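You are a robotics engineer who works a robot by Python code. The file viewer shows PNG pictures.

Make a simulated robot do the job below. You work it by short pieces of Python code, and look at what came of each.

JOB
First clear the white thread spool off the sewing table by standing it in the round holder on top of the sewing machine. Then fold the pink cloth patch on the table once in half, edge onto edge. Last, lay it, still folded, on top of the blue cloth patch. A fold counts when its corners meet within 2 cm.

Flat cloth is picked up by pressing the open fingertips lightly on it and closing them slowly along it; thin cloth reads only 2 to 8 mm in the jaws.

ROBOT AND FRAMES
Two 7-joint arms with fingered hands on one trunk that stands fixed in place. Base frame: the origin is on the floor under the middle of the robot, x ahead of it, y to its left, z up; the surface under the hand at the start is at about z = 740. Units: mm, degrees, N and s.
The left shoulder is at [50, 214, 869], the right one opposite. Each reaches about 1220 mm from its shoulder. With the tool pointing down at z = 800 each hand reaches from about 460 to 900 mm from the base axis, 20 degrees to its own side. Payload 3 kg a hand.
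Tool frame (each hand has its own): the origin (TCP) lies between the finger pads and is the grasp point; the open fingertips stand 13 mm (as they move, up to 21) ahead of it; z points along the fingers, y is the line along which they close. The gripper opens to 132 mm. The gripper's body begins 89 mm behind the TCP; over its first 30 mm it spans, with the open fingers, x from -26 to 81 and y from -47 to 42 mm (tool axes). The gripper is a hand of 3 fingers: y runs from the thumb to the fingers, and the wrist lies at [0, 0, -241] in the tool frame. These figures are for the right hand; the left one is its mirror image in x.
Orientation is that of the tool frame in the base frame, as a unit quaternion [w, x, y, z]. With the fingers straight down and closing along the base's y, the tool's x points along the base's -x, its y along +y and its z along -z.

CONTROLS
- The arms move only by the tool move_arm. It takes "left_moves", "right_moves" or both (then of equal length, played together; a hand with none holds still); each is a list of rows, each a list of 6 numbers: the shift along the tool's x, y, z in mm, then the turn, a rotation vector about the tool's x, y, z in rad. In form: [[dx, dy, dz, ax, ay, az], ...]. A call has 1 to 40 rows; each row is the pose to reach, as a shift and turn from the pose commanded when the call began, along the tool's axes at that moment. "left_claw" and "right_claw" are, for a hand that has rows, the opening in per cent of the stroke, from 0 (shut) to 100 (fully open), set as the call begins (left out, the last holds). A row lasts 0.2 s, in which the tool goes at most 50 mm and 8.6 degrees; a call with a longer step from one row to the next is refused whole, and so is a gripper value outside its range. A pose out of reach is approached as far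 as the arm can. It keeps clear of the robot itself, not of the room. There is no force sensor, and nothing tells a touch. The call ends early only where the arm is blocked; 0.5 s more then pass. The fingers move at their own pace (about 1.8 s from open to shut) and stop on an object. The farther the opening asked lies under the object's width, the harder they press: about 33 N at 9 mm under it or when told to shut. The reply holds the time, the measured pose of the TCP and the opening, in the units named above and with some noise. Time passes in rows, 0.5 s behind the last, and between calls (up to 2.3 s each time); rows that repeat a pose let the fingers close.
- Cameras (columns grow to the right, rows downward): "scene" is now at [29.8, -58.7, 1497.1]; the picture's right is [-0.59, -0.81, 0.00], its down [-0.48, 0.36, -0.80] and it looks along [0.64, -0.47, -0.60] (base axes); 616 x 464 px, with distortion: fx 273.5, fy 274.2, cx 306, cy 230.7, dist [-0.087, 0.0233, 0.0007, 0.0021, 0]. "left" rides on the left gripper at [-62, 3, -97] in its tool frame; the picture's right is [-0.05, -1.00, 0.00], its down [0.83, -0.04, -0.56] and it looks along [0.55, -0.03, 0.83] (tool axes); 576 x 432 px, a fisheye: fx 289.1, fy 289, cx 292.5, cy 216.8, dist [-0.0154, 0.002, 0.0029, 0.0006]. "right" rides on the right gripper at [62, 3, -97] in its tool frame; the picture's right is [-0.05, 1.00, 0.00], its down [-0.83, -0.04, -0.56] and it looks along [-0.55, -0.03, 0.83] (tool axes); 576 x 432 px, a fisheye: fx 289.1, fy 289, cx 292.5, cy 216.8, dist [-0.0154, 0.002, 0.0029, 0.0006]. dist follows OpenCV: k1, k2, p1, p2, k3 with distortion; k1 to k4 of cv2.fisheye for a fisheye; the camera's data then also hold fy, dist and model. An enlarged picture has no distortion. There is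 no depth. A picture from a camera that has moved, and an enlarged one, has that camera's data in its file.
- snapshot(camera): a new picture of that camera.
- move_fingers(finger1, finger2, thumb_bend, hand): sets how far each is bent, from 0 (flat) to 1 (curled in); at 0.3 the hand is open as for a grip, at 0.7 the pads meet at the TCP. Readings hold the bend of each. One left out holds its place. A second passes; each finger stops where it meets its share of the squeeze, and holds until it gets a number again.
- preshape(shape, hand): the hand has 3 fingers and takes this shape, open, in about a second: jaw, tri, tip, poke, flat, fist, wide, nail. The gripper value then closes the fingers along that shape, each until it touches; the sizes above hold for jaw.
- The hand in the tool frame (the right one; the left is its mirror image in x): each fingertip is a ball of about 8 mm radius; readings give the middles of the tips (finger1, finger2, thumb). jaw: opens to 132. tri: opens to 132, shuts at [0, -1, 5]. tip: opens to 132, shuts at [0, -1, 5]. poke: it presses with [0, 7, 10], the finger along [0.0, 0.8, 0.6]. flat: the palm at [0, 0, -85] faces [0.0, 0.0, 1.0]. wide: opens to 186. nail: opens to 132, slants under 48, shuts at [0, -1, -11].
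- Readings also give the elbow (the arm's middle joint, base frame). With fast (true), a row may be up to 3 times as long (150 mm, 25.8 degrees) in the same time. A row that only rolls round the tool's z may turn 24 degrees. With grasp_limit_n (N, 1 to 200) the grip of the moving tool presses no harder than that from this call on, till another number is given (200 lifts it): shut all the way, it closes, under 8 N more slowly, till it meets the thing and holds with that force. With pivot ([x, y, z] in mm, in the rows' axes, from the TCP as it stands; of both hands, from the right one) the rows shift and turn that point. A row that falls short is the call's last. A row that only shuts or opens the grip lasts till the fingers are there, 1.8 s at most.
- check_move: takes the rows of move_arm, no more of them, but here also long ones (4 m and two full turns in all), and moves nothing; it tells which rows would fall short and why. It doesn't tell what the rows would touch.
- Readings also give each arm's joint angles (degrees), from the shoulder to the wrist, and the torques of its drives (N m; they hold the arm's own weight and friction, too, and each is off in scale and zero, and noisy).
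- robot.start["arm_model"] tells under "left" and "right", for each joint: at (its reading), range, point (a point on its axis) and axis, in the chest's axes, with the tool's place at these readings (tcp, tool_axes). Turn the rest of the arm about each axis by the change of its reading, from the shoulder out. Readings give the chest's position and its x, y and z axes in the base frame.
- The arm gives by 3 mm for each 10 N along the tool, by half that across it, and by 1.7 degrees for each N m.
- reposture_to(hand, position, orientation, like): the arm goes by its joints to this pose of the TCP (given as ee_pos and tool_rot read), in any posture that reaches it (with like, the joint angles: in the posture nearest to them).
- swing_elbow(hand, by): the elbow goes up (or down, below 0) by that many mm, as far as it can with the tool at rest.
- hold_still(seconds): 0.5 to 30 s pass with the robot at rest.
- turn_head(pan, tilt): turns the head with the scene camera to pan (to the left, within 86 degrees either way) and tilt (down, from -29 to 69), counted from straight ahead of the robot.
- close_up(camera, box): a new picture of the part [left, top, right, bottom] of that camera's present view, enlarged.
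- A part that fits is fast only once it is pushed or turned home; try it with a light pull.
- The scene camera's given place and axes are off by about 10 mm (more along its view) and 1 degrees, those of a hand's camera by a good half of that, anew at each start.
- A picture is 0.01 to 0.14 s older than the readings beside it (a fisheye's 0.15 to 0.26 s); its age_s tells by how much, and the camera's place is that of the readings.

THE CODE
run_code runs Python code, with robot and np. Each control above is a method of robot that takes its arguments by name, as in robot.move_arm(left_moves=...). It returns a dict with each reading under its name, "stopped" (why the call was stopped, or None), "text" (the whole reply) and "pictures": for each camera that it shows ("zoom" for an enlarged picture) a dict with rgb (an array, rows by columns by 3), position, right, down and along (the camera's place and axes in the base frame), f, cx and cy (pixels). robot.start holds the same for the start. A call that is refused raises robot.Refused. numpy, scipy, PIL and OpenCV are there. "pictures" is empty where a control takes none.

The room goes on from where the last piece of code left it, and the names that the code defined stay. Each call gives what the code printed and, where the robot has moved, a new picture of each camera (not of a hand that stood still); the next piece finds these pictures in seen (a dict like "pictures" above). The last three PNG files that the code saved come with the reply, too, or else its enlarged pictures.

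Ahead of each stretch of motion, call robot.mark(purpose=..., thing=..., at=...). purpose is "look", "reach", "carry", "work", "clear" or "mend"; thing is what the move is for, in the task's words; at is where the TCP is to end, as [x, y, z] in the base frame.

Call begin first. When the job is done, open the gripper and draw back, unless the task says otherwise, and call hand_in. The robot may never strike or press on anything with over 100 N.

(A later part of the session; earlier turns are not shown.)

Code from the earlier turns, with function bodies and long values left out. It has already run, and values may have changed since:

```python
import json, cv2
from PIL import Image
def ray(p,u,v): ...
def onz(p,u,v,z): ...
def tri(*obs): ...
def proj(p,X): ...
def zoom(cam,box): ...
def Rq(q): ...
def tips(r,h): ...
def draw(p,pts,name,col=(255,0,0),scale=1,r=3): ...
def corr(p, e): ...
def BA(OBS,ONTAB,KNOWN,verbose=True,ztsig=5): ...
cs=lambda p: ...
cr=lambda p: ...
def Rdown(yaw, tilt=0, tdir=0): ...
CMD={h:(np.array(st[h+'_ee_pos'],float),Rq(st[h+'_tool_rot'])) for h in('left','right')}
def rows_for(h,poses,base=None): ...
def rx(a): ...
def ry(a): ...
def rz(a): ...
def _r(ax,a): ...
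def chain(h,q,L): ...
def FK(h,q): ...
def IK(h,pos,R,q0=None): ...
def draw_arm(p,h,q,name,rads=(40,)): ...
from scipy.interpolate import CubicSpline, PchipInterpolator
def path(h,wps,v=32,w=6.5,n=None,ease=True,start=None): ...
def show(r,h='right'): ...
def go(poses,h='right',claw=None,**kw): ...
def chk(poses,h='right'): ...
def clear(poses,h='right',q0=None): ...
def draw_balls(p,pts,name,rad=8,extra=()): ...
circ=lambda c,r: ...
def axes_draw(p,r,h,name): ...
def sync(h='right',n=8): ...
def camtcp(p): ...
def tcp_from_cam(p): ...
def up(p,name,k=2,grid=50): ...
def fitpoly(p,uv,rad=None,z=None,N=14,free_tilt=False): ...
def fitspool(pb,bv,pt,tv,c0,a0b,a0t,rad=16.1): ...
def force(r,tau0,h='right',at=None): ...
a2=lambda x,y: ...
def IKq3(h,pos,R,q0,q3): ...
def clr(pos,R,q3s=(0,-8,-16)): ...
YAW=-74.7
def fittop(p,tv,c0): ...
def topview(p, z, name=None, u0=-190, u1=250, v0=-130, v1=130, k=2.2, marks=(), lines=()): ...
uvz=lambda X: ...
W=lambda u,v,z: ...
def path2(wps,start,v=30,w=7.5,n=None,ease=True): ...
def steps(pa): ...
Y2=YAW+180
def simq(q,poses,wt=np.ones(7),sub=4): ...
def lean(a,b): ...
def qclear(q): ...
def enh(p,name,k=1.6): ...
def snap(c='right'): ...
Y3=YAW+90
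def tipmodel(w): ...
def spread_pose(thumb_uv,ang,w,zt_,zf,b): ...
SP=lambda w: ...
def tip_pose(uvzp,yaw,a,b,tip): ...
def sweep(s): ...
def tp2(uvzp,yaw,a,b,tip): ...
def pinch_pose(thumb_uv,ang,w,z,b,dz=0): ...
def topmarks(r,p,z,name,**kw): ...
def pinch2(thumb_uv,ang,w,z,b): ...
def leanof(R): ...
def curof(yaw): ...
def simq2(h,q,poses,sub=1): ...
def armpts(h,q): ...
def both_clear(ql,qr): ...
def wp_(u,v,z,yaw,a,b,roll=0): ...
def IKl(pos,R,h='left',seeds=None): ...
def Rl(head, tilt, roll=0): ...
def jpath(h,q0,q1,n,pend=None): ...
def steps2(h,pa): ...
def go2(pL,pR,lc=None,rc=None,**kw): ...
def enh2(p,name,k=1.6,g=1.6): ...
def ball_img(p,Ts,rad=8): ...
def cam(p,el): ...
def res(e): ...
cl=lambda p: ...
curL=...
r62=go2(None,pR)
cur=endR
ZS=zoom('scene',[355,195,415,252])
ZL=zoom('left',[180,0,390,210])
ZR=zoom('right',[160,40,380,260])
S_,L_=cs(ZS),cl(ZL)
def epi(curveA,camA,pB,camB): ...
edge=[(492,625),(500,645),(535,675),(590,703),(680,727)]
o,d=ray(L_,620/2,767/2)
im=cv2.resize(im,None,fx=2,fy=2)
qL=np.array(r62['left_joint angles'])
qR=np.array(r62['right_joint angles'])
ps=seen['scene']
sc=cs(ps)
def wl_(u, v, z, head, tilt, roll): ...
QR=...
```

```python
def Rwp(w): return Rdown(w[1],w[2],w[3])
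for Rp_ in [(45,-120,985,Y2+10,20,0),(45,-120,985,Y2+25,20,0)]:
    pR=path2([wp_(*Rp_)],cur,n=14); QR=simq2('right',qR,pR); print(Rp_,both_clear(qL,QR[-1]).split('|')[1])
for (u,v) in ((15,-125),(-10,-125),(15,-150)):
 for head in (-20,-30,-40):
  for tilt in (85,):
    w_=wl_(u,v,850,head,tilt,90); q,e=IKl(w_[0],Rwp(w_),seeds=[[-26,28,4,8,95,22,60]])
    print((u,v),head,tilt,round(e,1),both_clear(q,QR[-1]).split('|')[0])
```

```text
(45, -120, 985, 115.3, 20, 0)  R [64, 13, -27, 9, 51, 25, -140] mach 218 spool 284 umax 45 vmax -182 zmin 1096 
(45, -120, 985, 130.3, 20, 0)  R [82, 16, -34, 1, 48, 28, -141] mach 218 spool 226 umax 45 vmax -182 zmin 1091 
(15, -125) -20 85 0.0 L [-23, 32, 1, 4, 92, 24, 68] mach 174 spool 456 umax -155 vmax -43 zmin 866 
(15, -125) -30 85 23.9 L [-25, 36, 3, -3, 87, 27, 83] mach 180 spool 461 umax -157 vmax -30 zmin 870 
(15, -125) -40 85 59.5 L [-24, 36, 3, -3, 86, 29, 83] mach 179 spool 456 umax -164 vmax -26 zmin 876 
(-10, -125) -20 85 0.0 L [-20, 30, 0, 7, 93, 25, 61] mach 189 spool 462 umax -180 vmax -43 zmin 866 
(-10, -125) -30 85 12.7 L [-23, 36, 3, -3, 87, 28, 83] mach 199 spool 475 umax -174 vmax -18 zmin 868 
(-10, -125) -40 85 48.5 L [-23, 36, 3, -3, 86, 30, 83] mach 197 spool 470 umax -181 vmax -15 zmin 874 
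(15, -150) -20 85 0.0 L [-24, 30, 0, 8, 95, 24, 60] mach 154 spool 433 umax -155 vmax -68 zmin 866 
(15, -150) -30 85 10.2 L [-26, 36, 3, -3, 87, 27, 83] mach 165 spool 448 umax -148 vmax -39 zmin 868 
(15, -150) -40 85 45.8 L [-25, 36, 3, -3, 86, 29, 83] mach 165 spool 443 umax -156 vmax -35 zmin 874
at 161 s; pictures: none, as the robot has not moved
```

```python
endR=wp_(58,-108,985,Y2+32,20,0)
N=16
pR=path2([endR],cur,n=N); QR=simq2('right',qR,pR); print(both_clear(qL,QR[-1]).split('|')[1],qclear(QR[-1]))
endL=wl_(-45,-98,850,-18,84,90)
pL=path2([wl_(-55,-70,858,-9,82,45),endL],curL,n=N); QL=simq2('left',qL,pL); print(steps2('left',pL))
for i in (5,10,15): print(both_clear(QL[i],QR[i]))
pL3=path2([wl_(40,-122,848,-18,84,90)],endL,n=6); QL3=simq2('left',QL[-1],pL3); print(both_clear(QL3[-1],QR[-1]))
print(robot.check_move(left_moves=rows_for('left',pL+pL3),right_moves=rows_for('right',pR+[pR[-1]]*6))['text'])
# lowest parts of the left hand
Rw=Rwp(endL); print([uvz(endL[0]+Rw@np.array(p)).round() for p in [(0,70,-45),(0,45,-100),(50,0,-100),(0,55,-241),(-81,0,-110)]])
```

```text
R [78, 21, -32, -2, 34, 30, -142] mach 228 spool 184 umax 58 vmax -170 zmin 1082  q [78.0, 20.6, -32.3, -2.3, 34.4, 30.4, -142.4] mach 228 spool 184 wall 181 left 314
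(np.float64(5.122613427218821), np.float64(6.2372883487344))
L [-21, 26, 2, 12, 99, 22, -7] mach 238 spool 492 umax -230 vmax -36 zmin 886 | R [59, 22, -22, 0, 26, 30, -134] mach 220 spool 169 umax 96 vmax -133 zmin 1078 | LR 425
L [-18, 28, 1, 11, 95, 23, 27] mach 239 spool 495 umax -230 vmax -28 zmin 878 | R [69, 21, -28, -1, 32, 30, -139] mach 235 spool 184 umax 75 vmax -153 zmin 1081 | LR 424
L [-18, 29, 0, 9, 93, 25, 58] mach 229 spool 492 umax -216 vmax -24 zmin 869 | R [78, 21, -32, -2, 34, 30, -142] mach 228 spool 184 umax 58 vmax -170 zmin 1082 | LR 417
L [-22, 34, -1, 1, 90, 23, 75] mach 159 spool 447 umax -131 vmax -48 zmin 867 | R [78, 21, -32, -2, 34, 30, -142] mach 228 spool 184 umax 58 vmax -170 zmin 1082 | LR 360
every row is in reach
left fingertips at the last pose, as now bent (base frame): [[757.0, -428.0, 811.0], [733.0, -427.0, 810.0], [745.0, -435.0, 883.0]]
right fingertips at the last pose, as now bent (base frame): [[760.0, -453.0, 980.0], [771.0, -430.0, 982.0], [766.0, -443.0, 983.0]]
[array([-95., -82., 785.]), array([-144.,  -66.,  816.]), array([-155., -115.,  860.]), array([-278.,  -22.,  820.]), array([-124.,   13.,  861.])]
at 161 s; pictures: scene
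```

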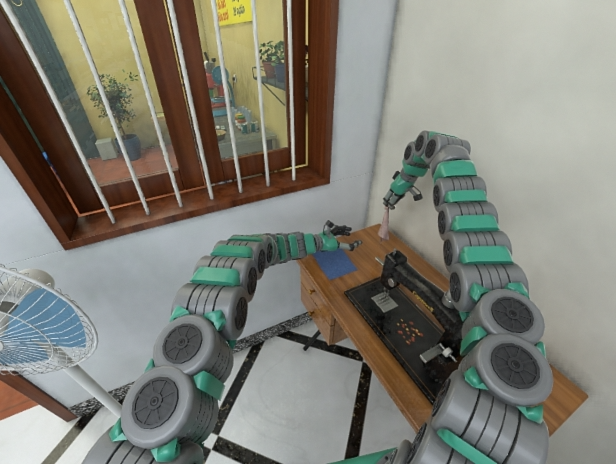

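```python
robot.mark(purpose='mend',thing='pink cloth patch',at=[float(x) for x in endL[0]])
r63=go2(pL,pR); curL=endL; cur=endR
print(qclear(np.array(r63['right_joint angles'])))
```

```text
left t 164.9 uvz [-46.1 -97.3 847.5] cmd [-45. -98. 850.] w 55.6 bend [0.53, 0.53, 0.53] tips [[-12.1, 34.7, 5.0], [12.2, 35.6, 6.1], [-0.6, -36.7, 3.6]] 
  q [-18.1, 29.3, 0.7, 8.6, 92.2, 25.0, 58.4] tau [-0.22, -32.16, -0.18, -4.79, 1.4, 0.35, -0.07]
right t 164.9 uvz [  59.2 -108.   984.7] cmd [  58. -108.  985.] w 0.0 bend [0.75, 0.71, 0.7] tips [[11.1, -3.6, 4.3], [-12.1, 3.6, 6.9], [-0.2, -1.4, 2.2]] 
  q [77.4, 21.0, -32.0, -2.6, 33.4, 30.8, -142.2] tau [-0.96, -12.48, 6.46, -4.55, 0.16, -0.35, 0.03]
q [77.4, 21.0, -32.0, -2.6, 33.4, 30.8, -142.2] mach 228 spool 180 wall 180 left 315
at 165 s; pictures: scene, right, left
```

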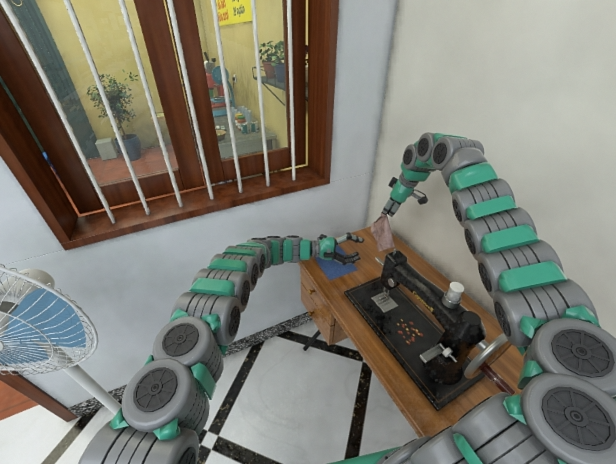

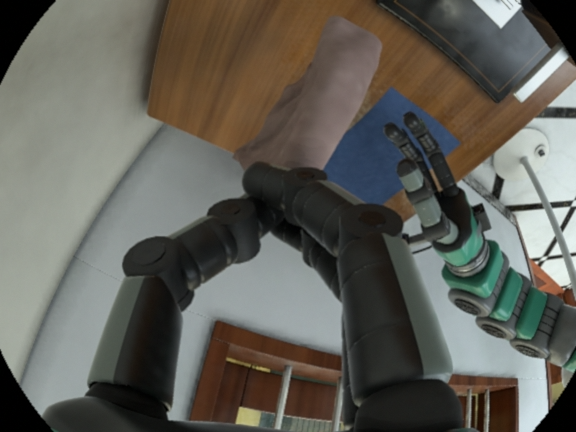

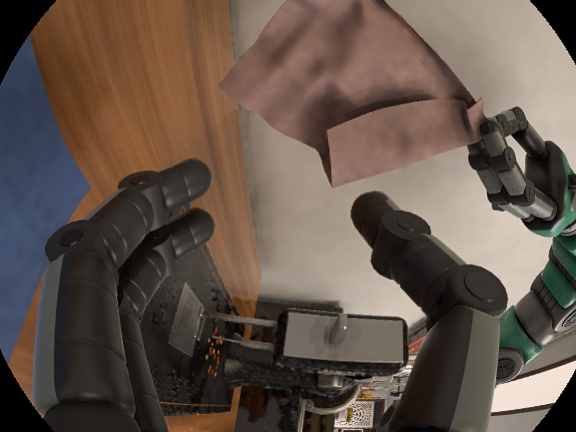

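```python
c=proj(cs(seen['scene']),W(40,-120,880))[0]; print(c)
ZS=zoom('scene',[int(c[0]-38),int(c[1]-32),int(c[0]+38),int(c[1]+32)]); c=proj(cl(seen['left']),W(30,-120,875))[0]; print(c)
ZL=zoom('left',[int(c[0]-130),max(0,int(c[1]-110)),int(c[0]+130),int(c[1]+130)]); ZR=zoom('right',[170,0,430,260])
enh2(ZS,'a.png',2); enh2(ZL,'b.png',2); enh2(ZR,'c.png',1.5,2.2)
```

```text
[382.4 238.5]
[342.1 143.7]
at 165 s; pictures: a.png, b.png, c.png
```

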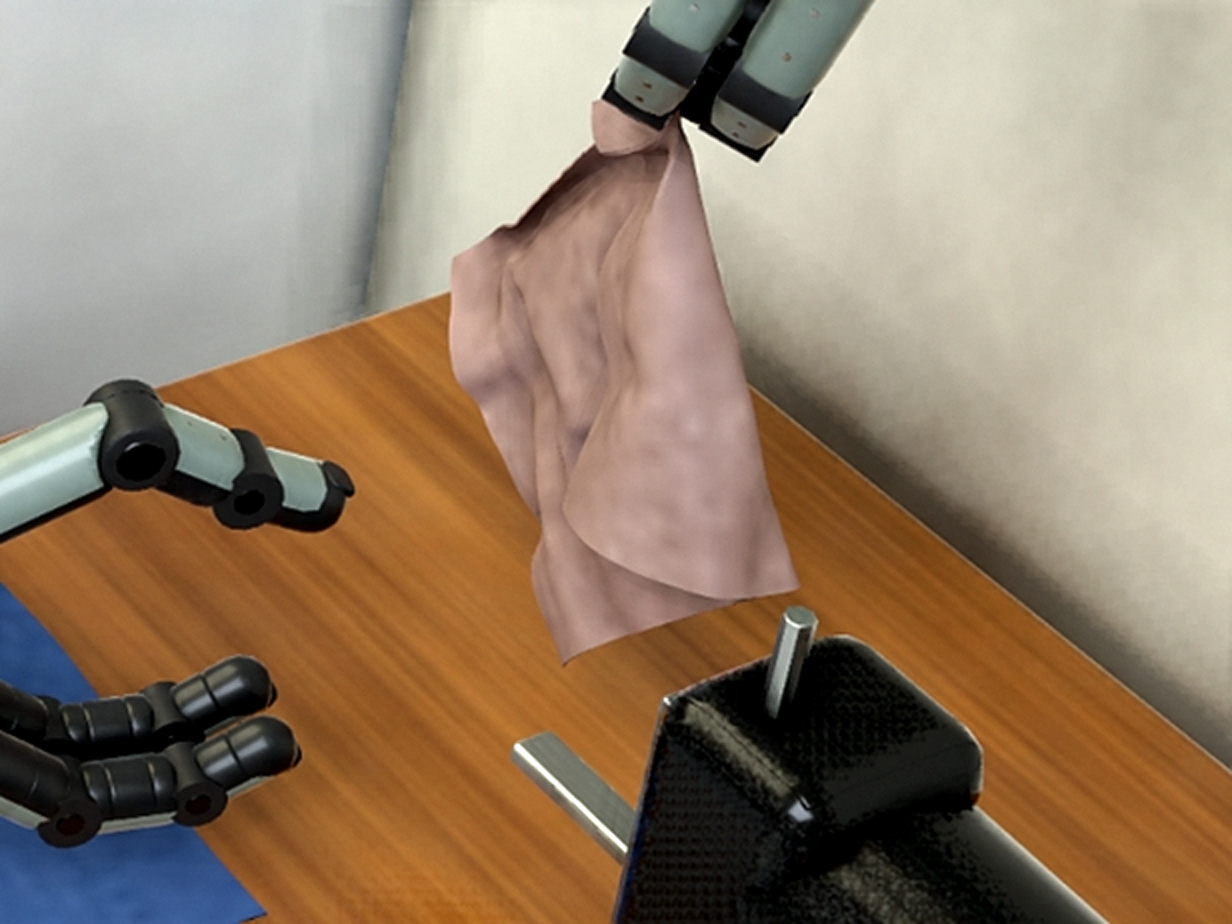

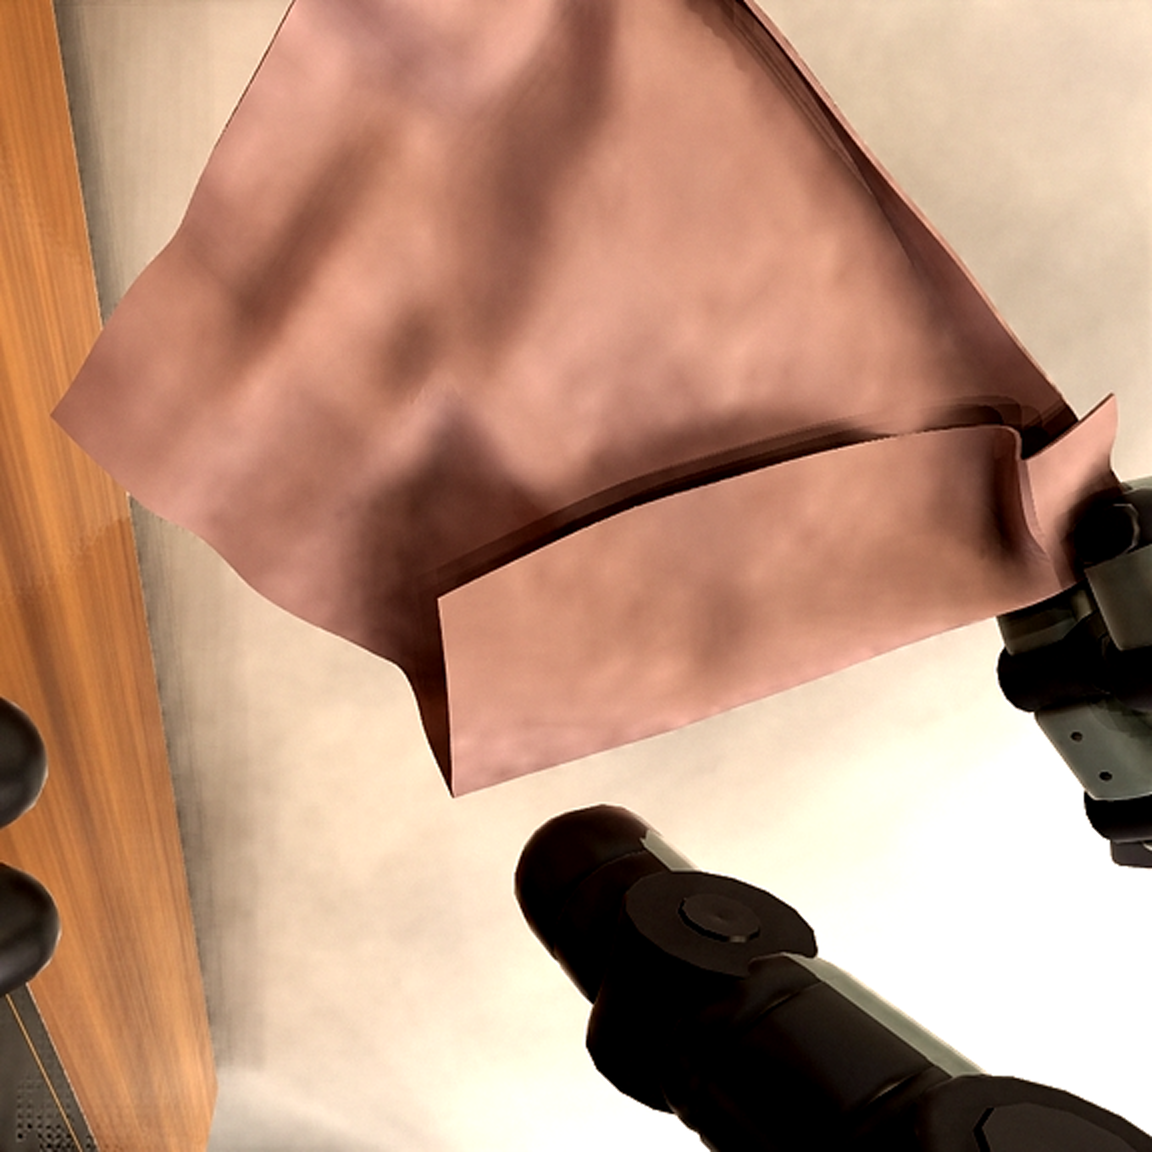

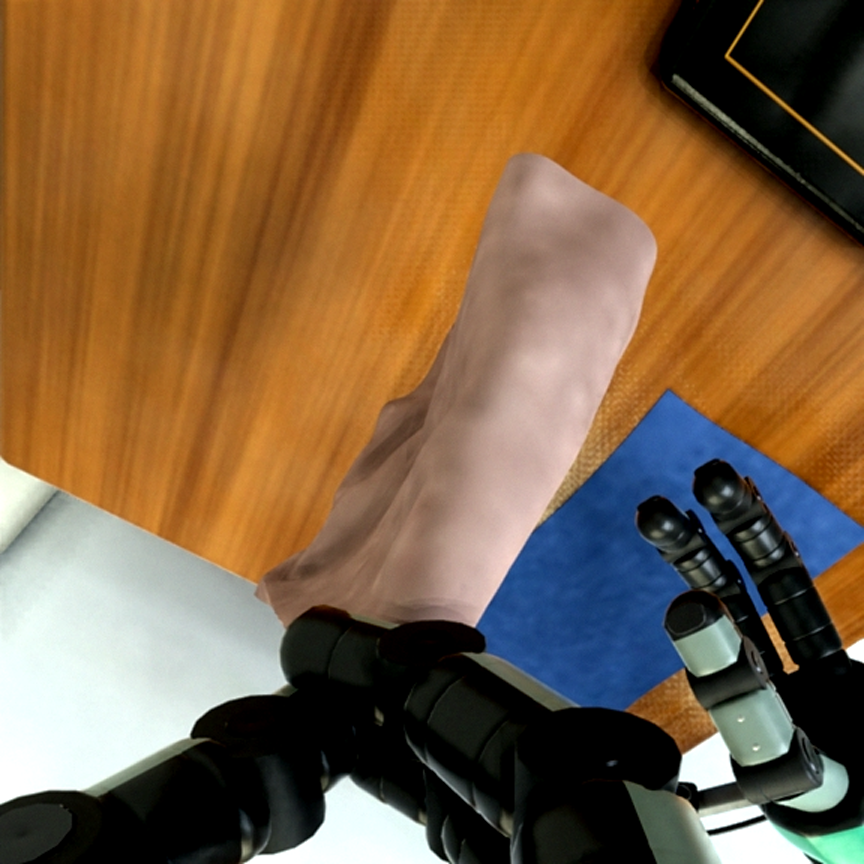

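```python
S_,L_=cs(ZS),cl(ZL)
X,rs=tri((S_,565/2,508/2),(L_,438/2,598/2)); print('p3',uvz(X).round(1),rs); P3=uvz(X)
X,rs=tri((S_,565/2,665/2),(L_,52/2,413/2)); print('p4',uvz(X).round(1),rs)
X,rs=tri((S_,594/2,102/2),(L_,1113/2,394/2)); print('p2',uvz(X).round(1),rs)
rim=[(565,508),(580,538),(615,562),(670,586),(735,599),(799,590)]
for pB in [(443,650),(448,700),(452,750),(454,795)]: print(pB,epi(rim,S_,pB,L_))
se=[(565,508),(572,470),(590,425),(606,385),(606,330),(600,270),(625,215),(660,170)]
for pB in [(500,565),(600,510),(750,465),(900,436)]: print('short',pB,epi(se,S_,pB,L_))
print([uvz(t).round(1) for t in tips(r63,'right')],[uvz(t).round(1) for t in tips(r63,'left')])
back=[(565,665),(620,640),(680,618),(735,602)]
for pB in [(400,663),(330,635),(260,590)]: print('sheet edge',pB,epi(back+[(799,590)],S_,pB,L_))
```

```text
p3 [  32.6 -113.1  864.6] [0.2, 0.2]
p4 [ 59.2 -97.8 788.5] [0.5, 0.5]
p2 [ 48.6 -77.9 964.7] [0.5, 0.5]
(443, 650) (0.0, array([  27.9, -120.6,  866.8]), array([570., 522.]))
(448, 700) (0.0, array([  24.4, -129.1,  868.9]), array([581., 539.]))
(452, 750) (0.0, array([  24.1, -141.2,  871.2]), array([611., 560.]))
(454, 795) (0.0, array([  29.6, -159. ,  873.7]), array([675., 588.]))
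short (500, 565) (0.0, array([  37.3, -108.4,  875.2]), array([575., 460.]))
short (600, 510) (0.0, array([  48.2, -102.5,  892.2]), array([606., 384.]))
short (750, 465) (0.1, array([ 49.4, -93.1, 915.4]), array([602., 291.]))
short (900, 436) (0.0, array([ 58.2, -90.4, 941.6]), array([640., 193.]))
[array([  68.1, -113.5,  978.1]), array([ 49.7, -97.7, 981.1]), array([  60.3, -106.3,  982.9])] [array([-41.2, -86.3, 812.4]), array([ -47.8, -109.8,  811.5]), array([-38.7, -98.9, 883.6])]
sheet edge (400, 663) (1.0, array([  71.8, -158.7,  858.6]), array([798., 590.]))
sheet edge (330, 635) (0.0, array([  59.9, -142.8,  843.1]), array([709., 609.]))
sheet edge (260, 590) (0.0, array([  55.7, -129.9,  828.3]), array([654., 627.]))
at 165 s; pictures: none, as the robot has not moved
```

```python
qL=np.array(r63['left_joint angles']); qR=np.array(r63['right_joint angles'])
for a in (20,25):
    endR=wp_(58,-108,1040,Y2+32,a,0); pR=path2([endR],cur,n=8); QR=simq2('right',qR,pR); print(a,qclear(QR[-1]))
def fing(w,y=35.3):  # centre between the two finger tips
    return uvz(w[0]+Rwp(w)@np.array([0,y,5.3]))
def wlf(P,head,tilt,roll,y=35.3):
    w=wl_(0,0,0,head,tilt,roll); return (W(*P)-Rwp(w)@np.array([0,y,5.3]),)+w[1:]
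for tilt in (108,114):
    W1=wlf((-10,-108,895),-18,tilt,90); W2=wlf((42,-125,903),-18,tilt,90); W3=wlf((41,-125,933),-18,tilt,90); W4=wlf((8,-113,945),-18,tilt,90)
    pL=path2([W1],curL,n=8); QL=simq2('left',qL,pL); print(tilt,both_clear(QL[-1],QR[-1]).split('|')[0])
    q=QL[-1]; prev=W1
    for w in (W2,W3,W4):
        q=simq2('left',q,path2([w],prev,n=4))[-1]; prev=w; print('   ',both_clear(q,QR[-1]).split('|')[0],'thumb',fing(w,-36).round(),'cam',uvz(w[0]+Rwp(w)@np.array([-62,3,-97])).round())
```

```text
20 q [72.2, 20.6, -28.0, -3.4, 33.8, 33.1, -141.6] mach 246 spool 196 wall 181 left 314
25 q [81.0, 21.1, -32.2, -5.0, 36.0, 31.8, -139.7] mach 239 spool 189 wall 181 left 331
108 L [-22, 32, 2, 6, 114, 29, 55] mach 205 spool 475 umax -189 vmax -32 zmin 852 
    L [-24, 36, 0, 1, 114, 26, 65] mach 160 spool 444 umax -137 vmax -49 zmin 852  thumb [  21. -118.  971.] cam [-41. -33. 902.]
    L [-23, 33, -1, 3, 115, 26, 62] mach 161 spool 436 umax -138 vmax -49 zmin 884  thumb [  20. -118. 1001.] cam [-42. -33. 932.]
    L [-21, 31, 0, 7, 114, 28, 57] mach 191 spool 452 umax -171 vmax -37 zmin 900  thumb [ -13. -106. 1013.] cam [-75. -21. 944.]
114 L [-22, 34, 1, 4, 119, 30, 56] mach 205 spool 480 umax -186 vmax -34 zmin 819 
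    L [-27, 36, 2, 1, 122, 27, 62] mach 157 spool 443 umax -139 vmax -58 zmin 825  thumb [  14. -116.  968.] cam [-40. -33. 891.]
    L [-27, 37, 2, -2, 120, 26, 68] mach 157 spool 439 umax -135 vmax -51 zmin 849  thumb [  13. -116.  998.] cam [-41. -33. 921.]
    L [-26, 41, 3, -8, 118, 24, 83] mach 186 spool 455 umax -168 vmax -39 zmin 838  thumb [ -20. -104. 1010.] cam [-74. -21. 933.]
at 165 s; pictures: none, as the robot has not moved
```

```python
endR=wp_(48,-108,1040,Y2+32,20,0); W1=wlf((-18,-108,897),-18,108,90)
pR=path2([endR],cur,n=8); pL=path2([W1],curL,n=8); print(steps2('left',pL))
robot.mark(purpose='mend',thing='pink cloth patch',at=[float(x) for x in W1[0]])
r64=go2(pL,pR); curL=W1; cur=endR
```

```text
(np.float64(12.535623897319462), np.float64(3.7617554858934565))
left t 167.0 uvz [ -33.7 -102.3  927.6] cmd [ -33.2 -103.1  928.9] w 55.6 bend [0.53, 0.53, 0.53] tips [[-12.1, 34.7, 5.0], [12.2, 35.6, 6.1], [-0.6, -36.7, 3.6]] 
  q [-21.5, 31.6, 2.0, 7.3, 113.1, 29.4, 53.5] tau [0.23, -32.36, -0.4, -2.56, 1.46, 0.79, -0.05]
right t 167.0 uvz [  48.1 -106.5 1040.3] cmd [  48. -108. 1040.] w 0.0 bend [0.75, 0.71, 0.7] tips [[11.1, -3.6, 4.3], [-12.1, 3.6, 6.9], [-0.2, -1.4, 2.2]] 
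  q [73.1, 20.3, -28.7, -3.5, 35.1, 33.0, -140.6] tau [-0.62, -13.18, 6.09, -2.85, 0.2, -0.34, -0.03]
at 167 s; pictures: scene, right, left
```

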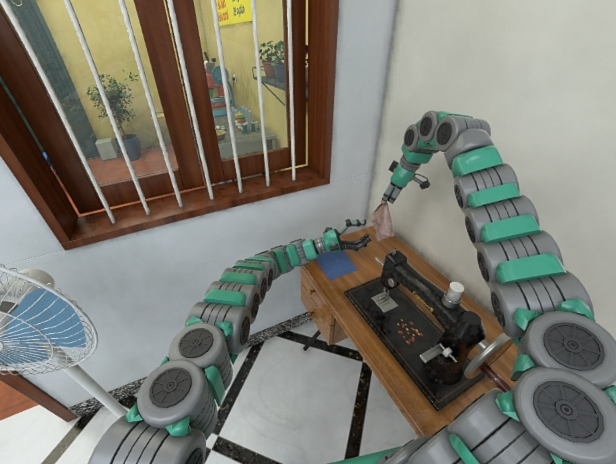

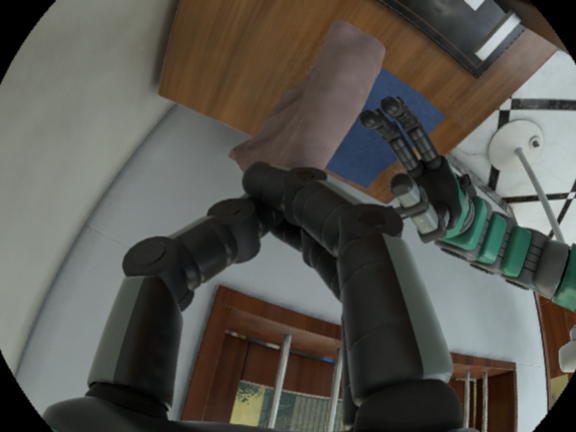

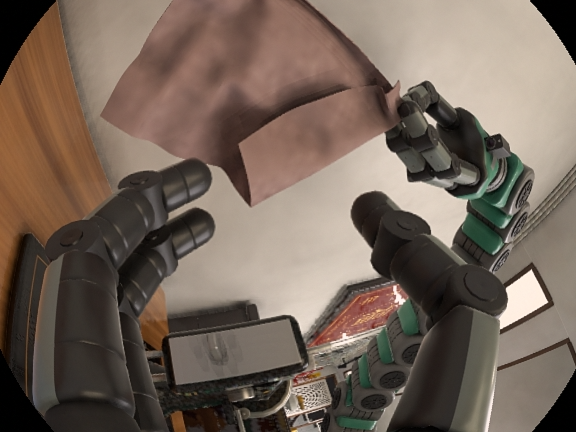

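```python
def views(P,ks=34,kl=120,names=('a.png','b.png')):
    global ZS,ZL,S_,L_
    c=proj(cs(seen['scene']),W(*P))[0]; ZS=zoom('scene',[int(c[0]-ks*4/3),int(c[1]-ks),int(c[0]+ks*4/3),int(c[1]+ks)])
    pl=snap('left'); c=proj(cl(pl),W(*P))[0]; c=np.clip(c,kl,[576-kl,432-kl]); ZL=zoom('left',[int(c[0]-kl),int(c[1]-kl),int(c[0]+kl),int(c[1]+kl)])
    enh2(ZS,names[0],2); enh2(ZL,names[1],2); S_,L_=cs(ZS),cl(ZL)
views((25,-120,935),28,130)
```

```text
at 167 s; pictures: a.png, b.png
```

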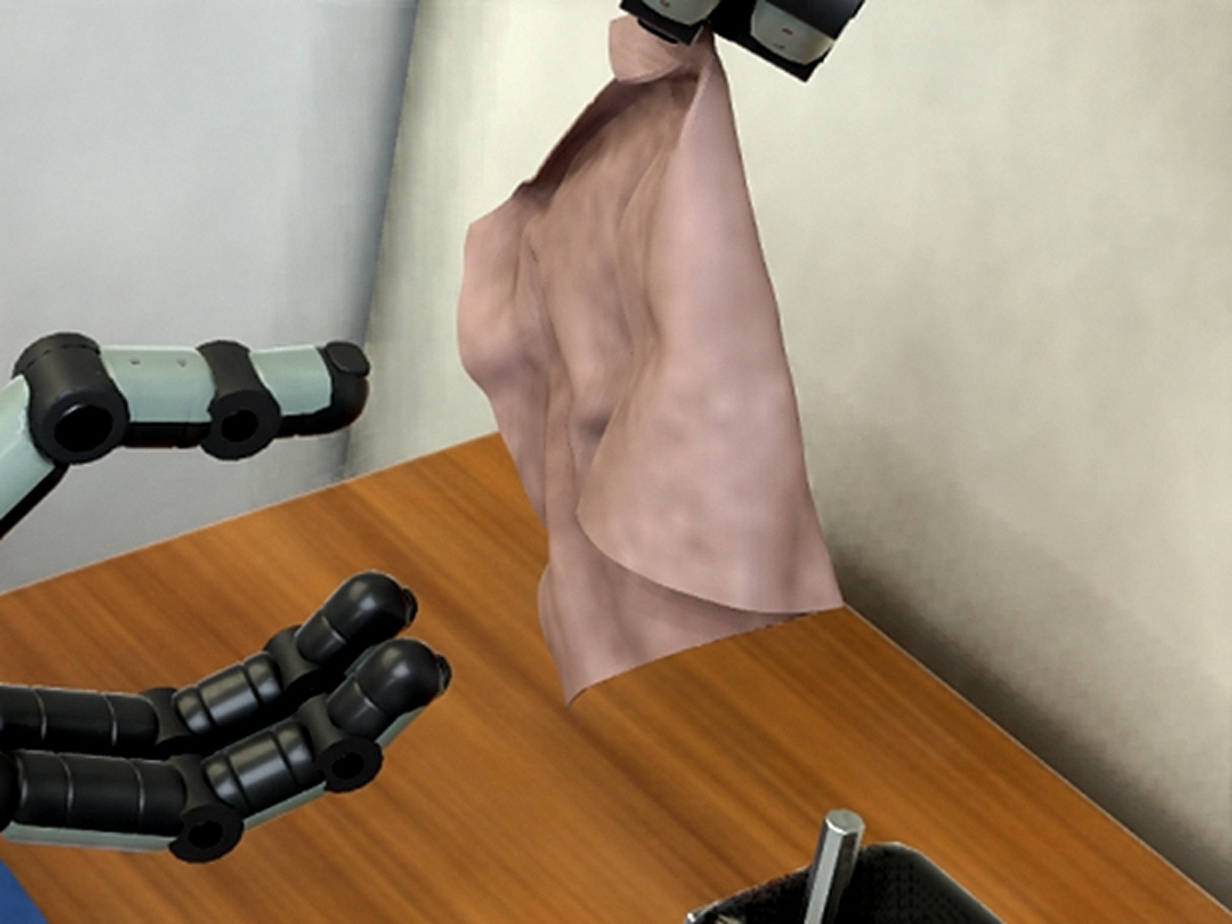

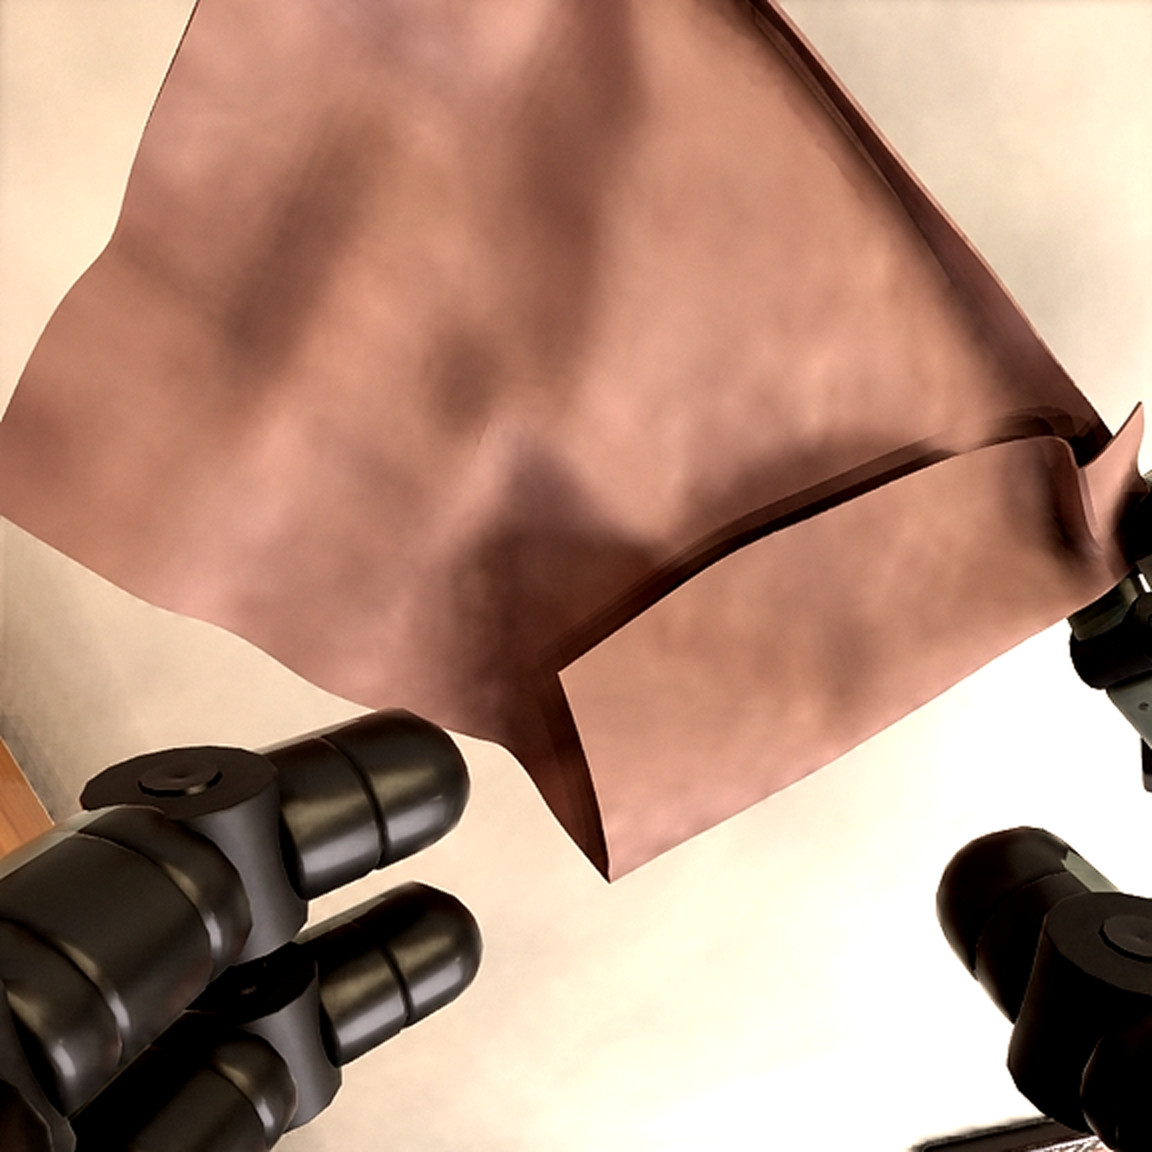

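```python
X,rs=tri((S_,577/2,513/2),(L_,558/2,673/2)); print('p3',uvz(X).round(1),rs); P3=uvz(X)
rim=[(577,513),(590,540),(620,565),(680,592),(750,610),(800,612),(843,606)]
for pB in [(577,730),(595,790),(606,850)]: print(pB,epi(rim,S_,pB,L_))
X,rs=tri((S_,568/2,706/2),(L_,-25/2,500/2)); print('p4',uvz(X).round(1),rs)
back=[(568,706),(590,688),(650,662),(720,640),(800,616),(843,606)]
for pB in [(500,745),(420,722),(330,692),(230,632)]: print('sheet edge',pB,epi(back,S_,pB,L_))
print([uvz(t).round(1) for t in tips(r64,'left')])
```

```text
p3 [  21.7 -113.9  920.9] [0.4, 0.4]
(577, 730) (0.0, array([  16.8, -121.3,  923.4]), array([582., 526.]))
(595, 790) (0.0, array([  12.7, -130.9,  925.8]), array([596., 547.]))
(606, 850) (0.0, array([  12.8, -146.2,  928.1]), array([643., 577.]))
p4 [ 46.  -97.9 845.7] [0.1, 0.1]
sheet edge (500, 745) (0.0, array([  57.7, -159. ,  914.4]), array([840., 606.]))
sheet edge (420, 722) (0.1, array([  47.8, -143.1,  899.1]), array([742., 633.]))
sheet edge (330, 692) (0.0, array([  41.1, -129.7,  885.3]), array([667., 656.]))
sheet edge (230, 632) (0.0, array([  43. , -118.2,  872.6]), array([632., 669.]))
[array([-15.4, -95.6, 896.1]), array([ -21.7, -119.1,  895.6]), array([-40.9, -99.3, 963.6])]
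at 167 s; pictures: none, as the robot has not moved
```

```python
W2=wlf((31,-126,906),-18,108,90); W3=wlf((31,-126,938),-18,108,90); W4=wlf((-2,-117,951),-18,108,90)
pL=path2([W2],curL,v=14,n=5)+path2([W3,W4],W2,v=10,n=9)
print(robot.check_move(left_moves=rows_for('left',pL))['text'][:200])
robot.mark(purpose='mend',thing='pink cloth patch',at=[float(x) for x in W4[0]])
r65=go2(pL,None); curL=W4
views((0,-120,965),28,130)
```

```text
every row is in reach
left fingertips at the last pose, as now bent (base frame): [[751.0, -385.0, 950.0], [727.0, -384.0, 949.0], [740.0, -362.0, 1018.0]]
left t 170.5 uvz [ -18.8 -108.8  981.2] cmd [ -17.2 -112.1  982.9] w 55.6 bend [0.53, 0.53, 0.53] tips [[-12.1, 34.7, 5.0], [12.2, 35.6, 6.1], [-0.6, -36.7, 3.6]] 
  q [-21.3, 29.5, 0.9, 8.4, 113.9, 28.6, 54.4] tau [0.19, -28.96, -0.71, -2.78, 1.33, 0.62, -0.02]
at 171 s; pictures: scene, left, a.png, b.png
```

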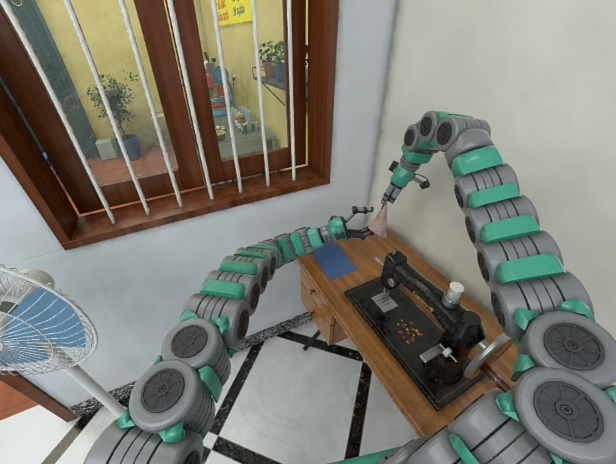

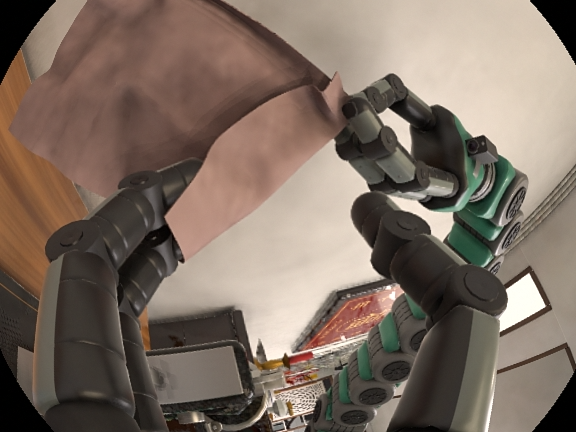

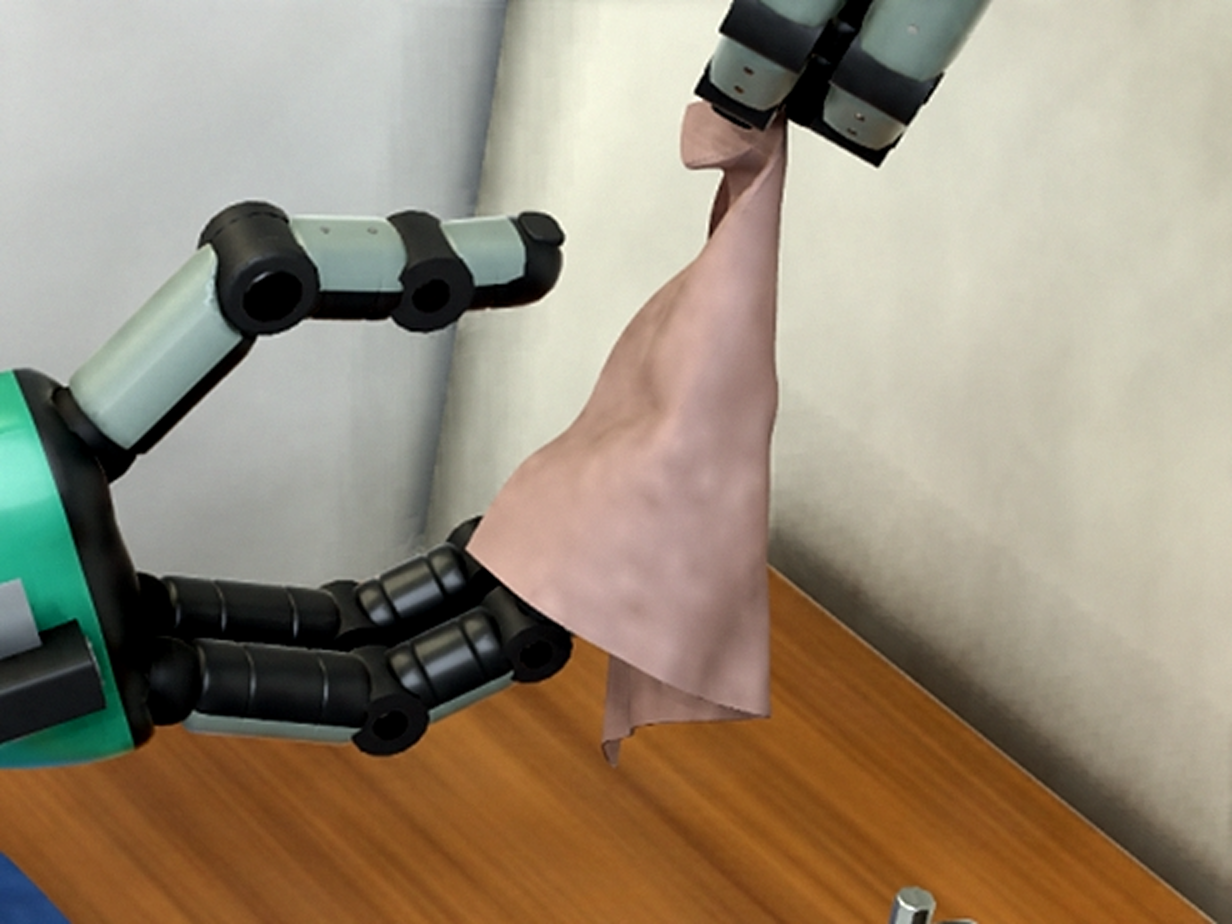

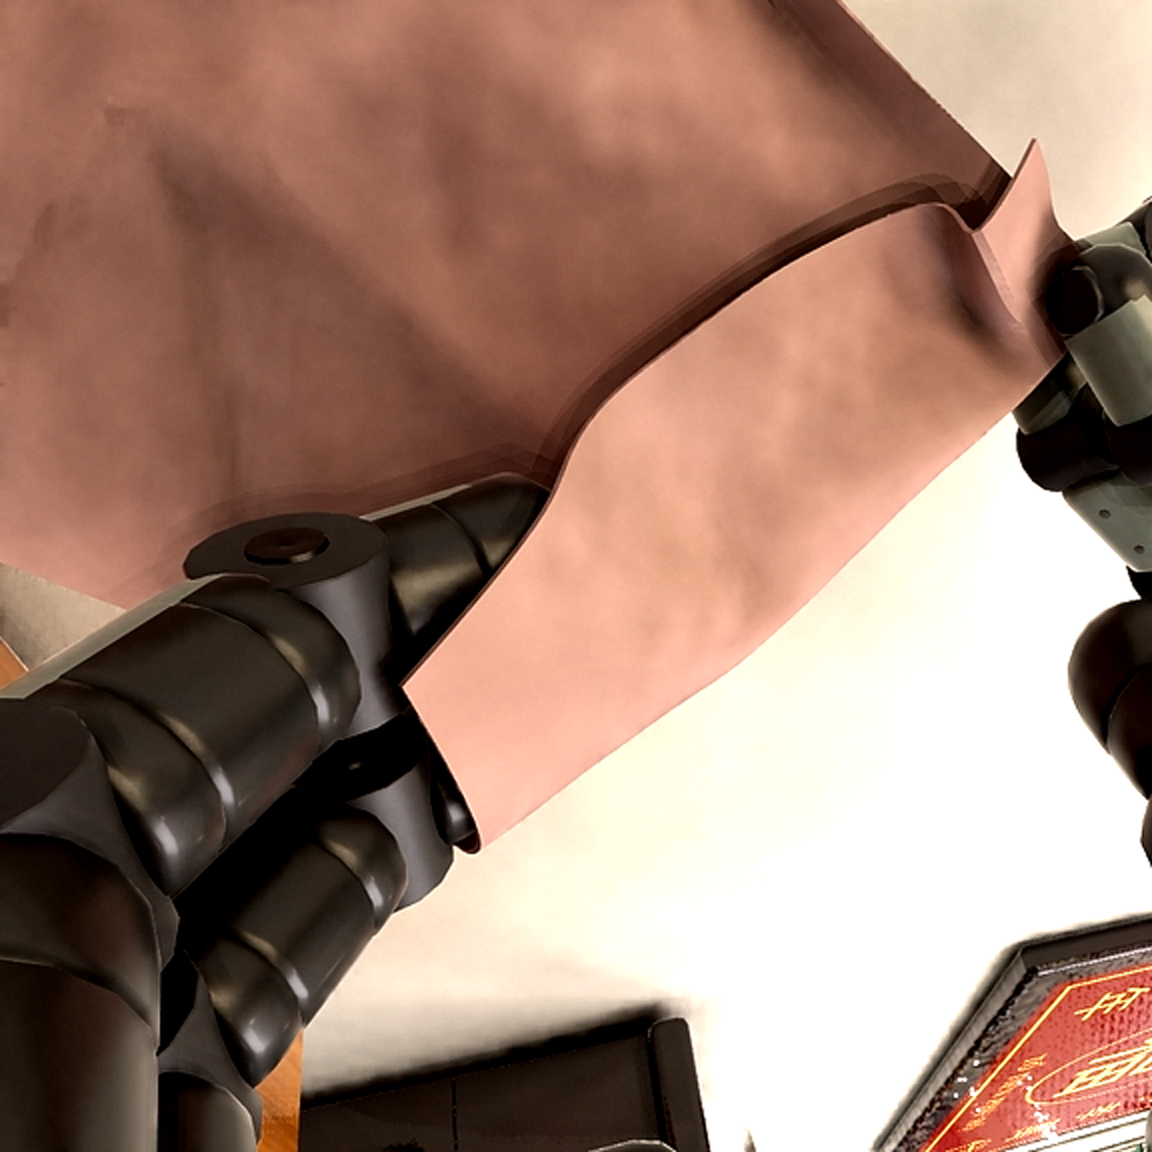

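```python
X,rs=tri((S_,467/2,549/2),(L_,402/2,688/2)); print('p3',uvz(X).round(1),rs, 'tool',(Rq(r65['left_tool_rot']).T@(X-np.array(r65['left_ee_pos']))).round(1))
p0,Rc=CMD['left']
pL=[(p0+Rc@np.array([0,y,-y*0.2]),Rc) for y in (2,7,13,18,20,20)]
r66=go2(pL,None,lc=0,grasp_limit_n=20); curL=(pL[-1][0],)+curL[1:]
views((0,-120,965),28,130)
```

```text
p3 [ -21.6 -101.9  937.9] [0.3, 0.3] tool [ -5.8  39.7 -17.8]
left t 172.9 uvz [ -16.8 -112.6  960.3] cmd [ -14.9 -112.8  962.7] w 16.2 bend [0.65, 0.65, 0.65] tips [[-11.9, 16.2, 4.0], [12.9, 16.3, 4.7], [0.2, -16.9, 4.6]] 
  q [-21.5, 30.3, 0.9, 7.9, 114.1, 28.6, 53.8] tau [0.6, -29.12, 0.0, -3.7, 1.37, 0.72, -0.09]
at 173 s; pictures: scene, left, a.png, b.png
```

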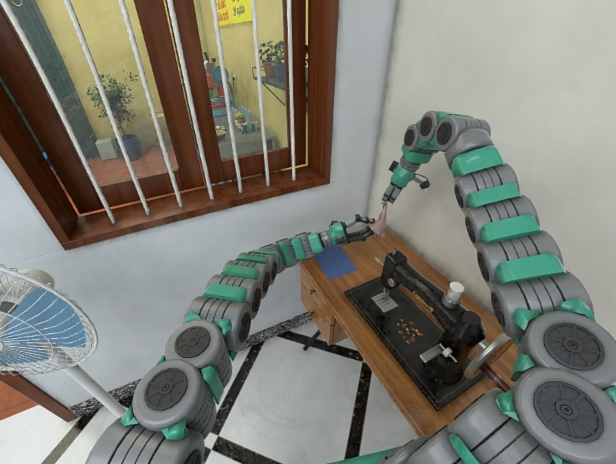

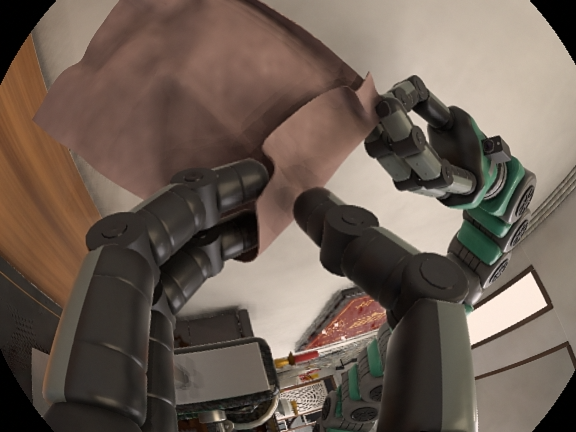

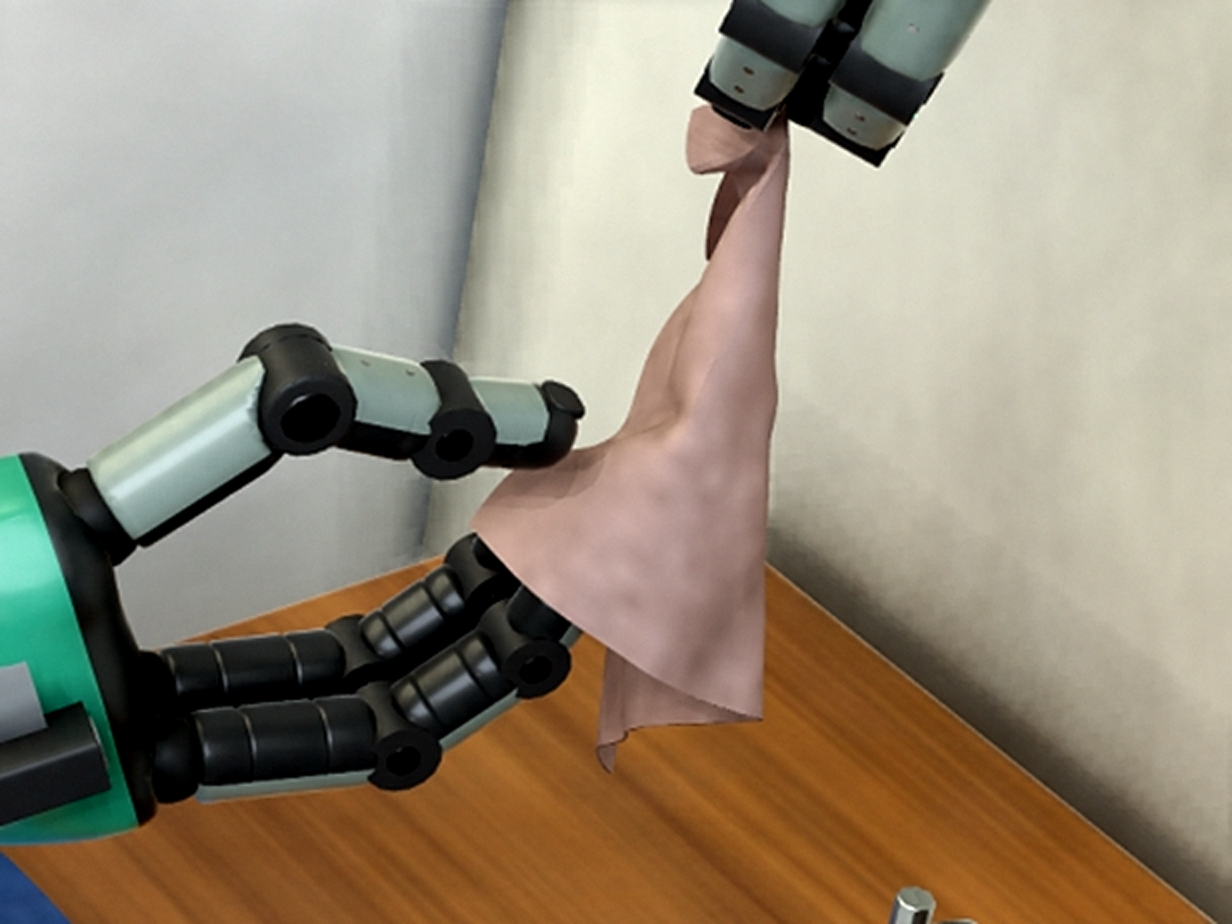

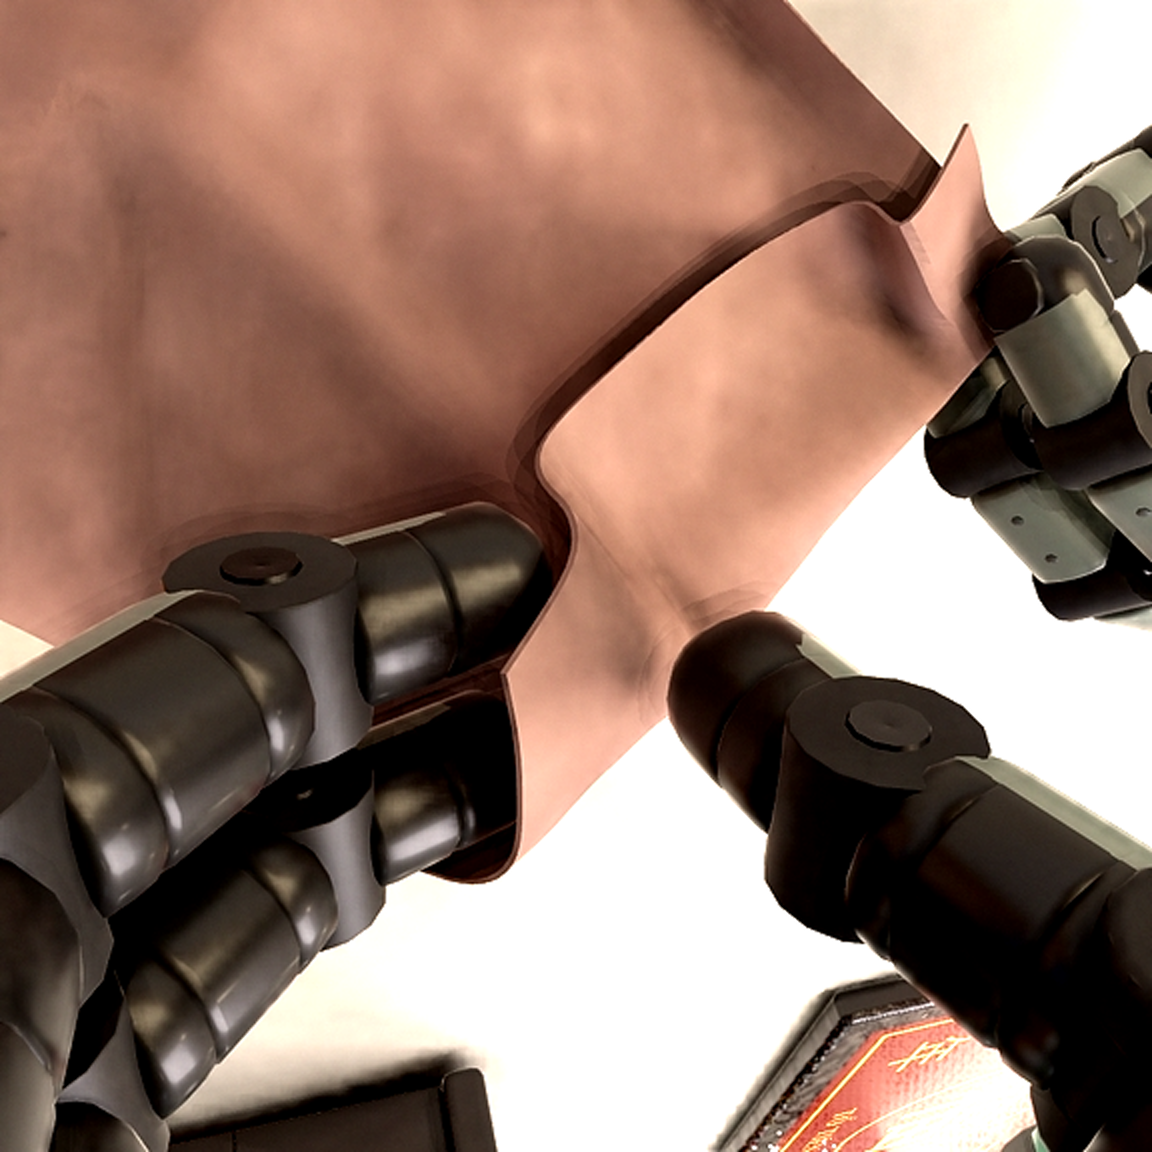

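```python
r67=go2([CMD['left']]*2,None,lc=0)
views((0,-120,965),28,130)
```

```text
left t 176.3 uvz [ -16.9 -112.5  960.4] cmd [ -14.9 -112.8  962.7] w 0.0 bend [0.71, 0.71, 0.7] tips [[-12.3, 4.4, 6.5], [12.0, 2.9, 6.1], [-0.1, -3.4, 3.7]] 
  q [-21.5, 30.3, 0.9, 7.9, 114.1, 28.6, 53.8] tau [-0.09, -29.44, -0.29, -4.35, 1.3, 0.53, -0.12]
at 177 s; pictures: scene, left, a.png, b.png
```

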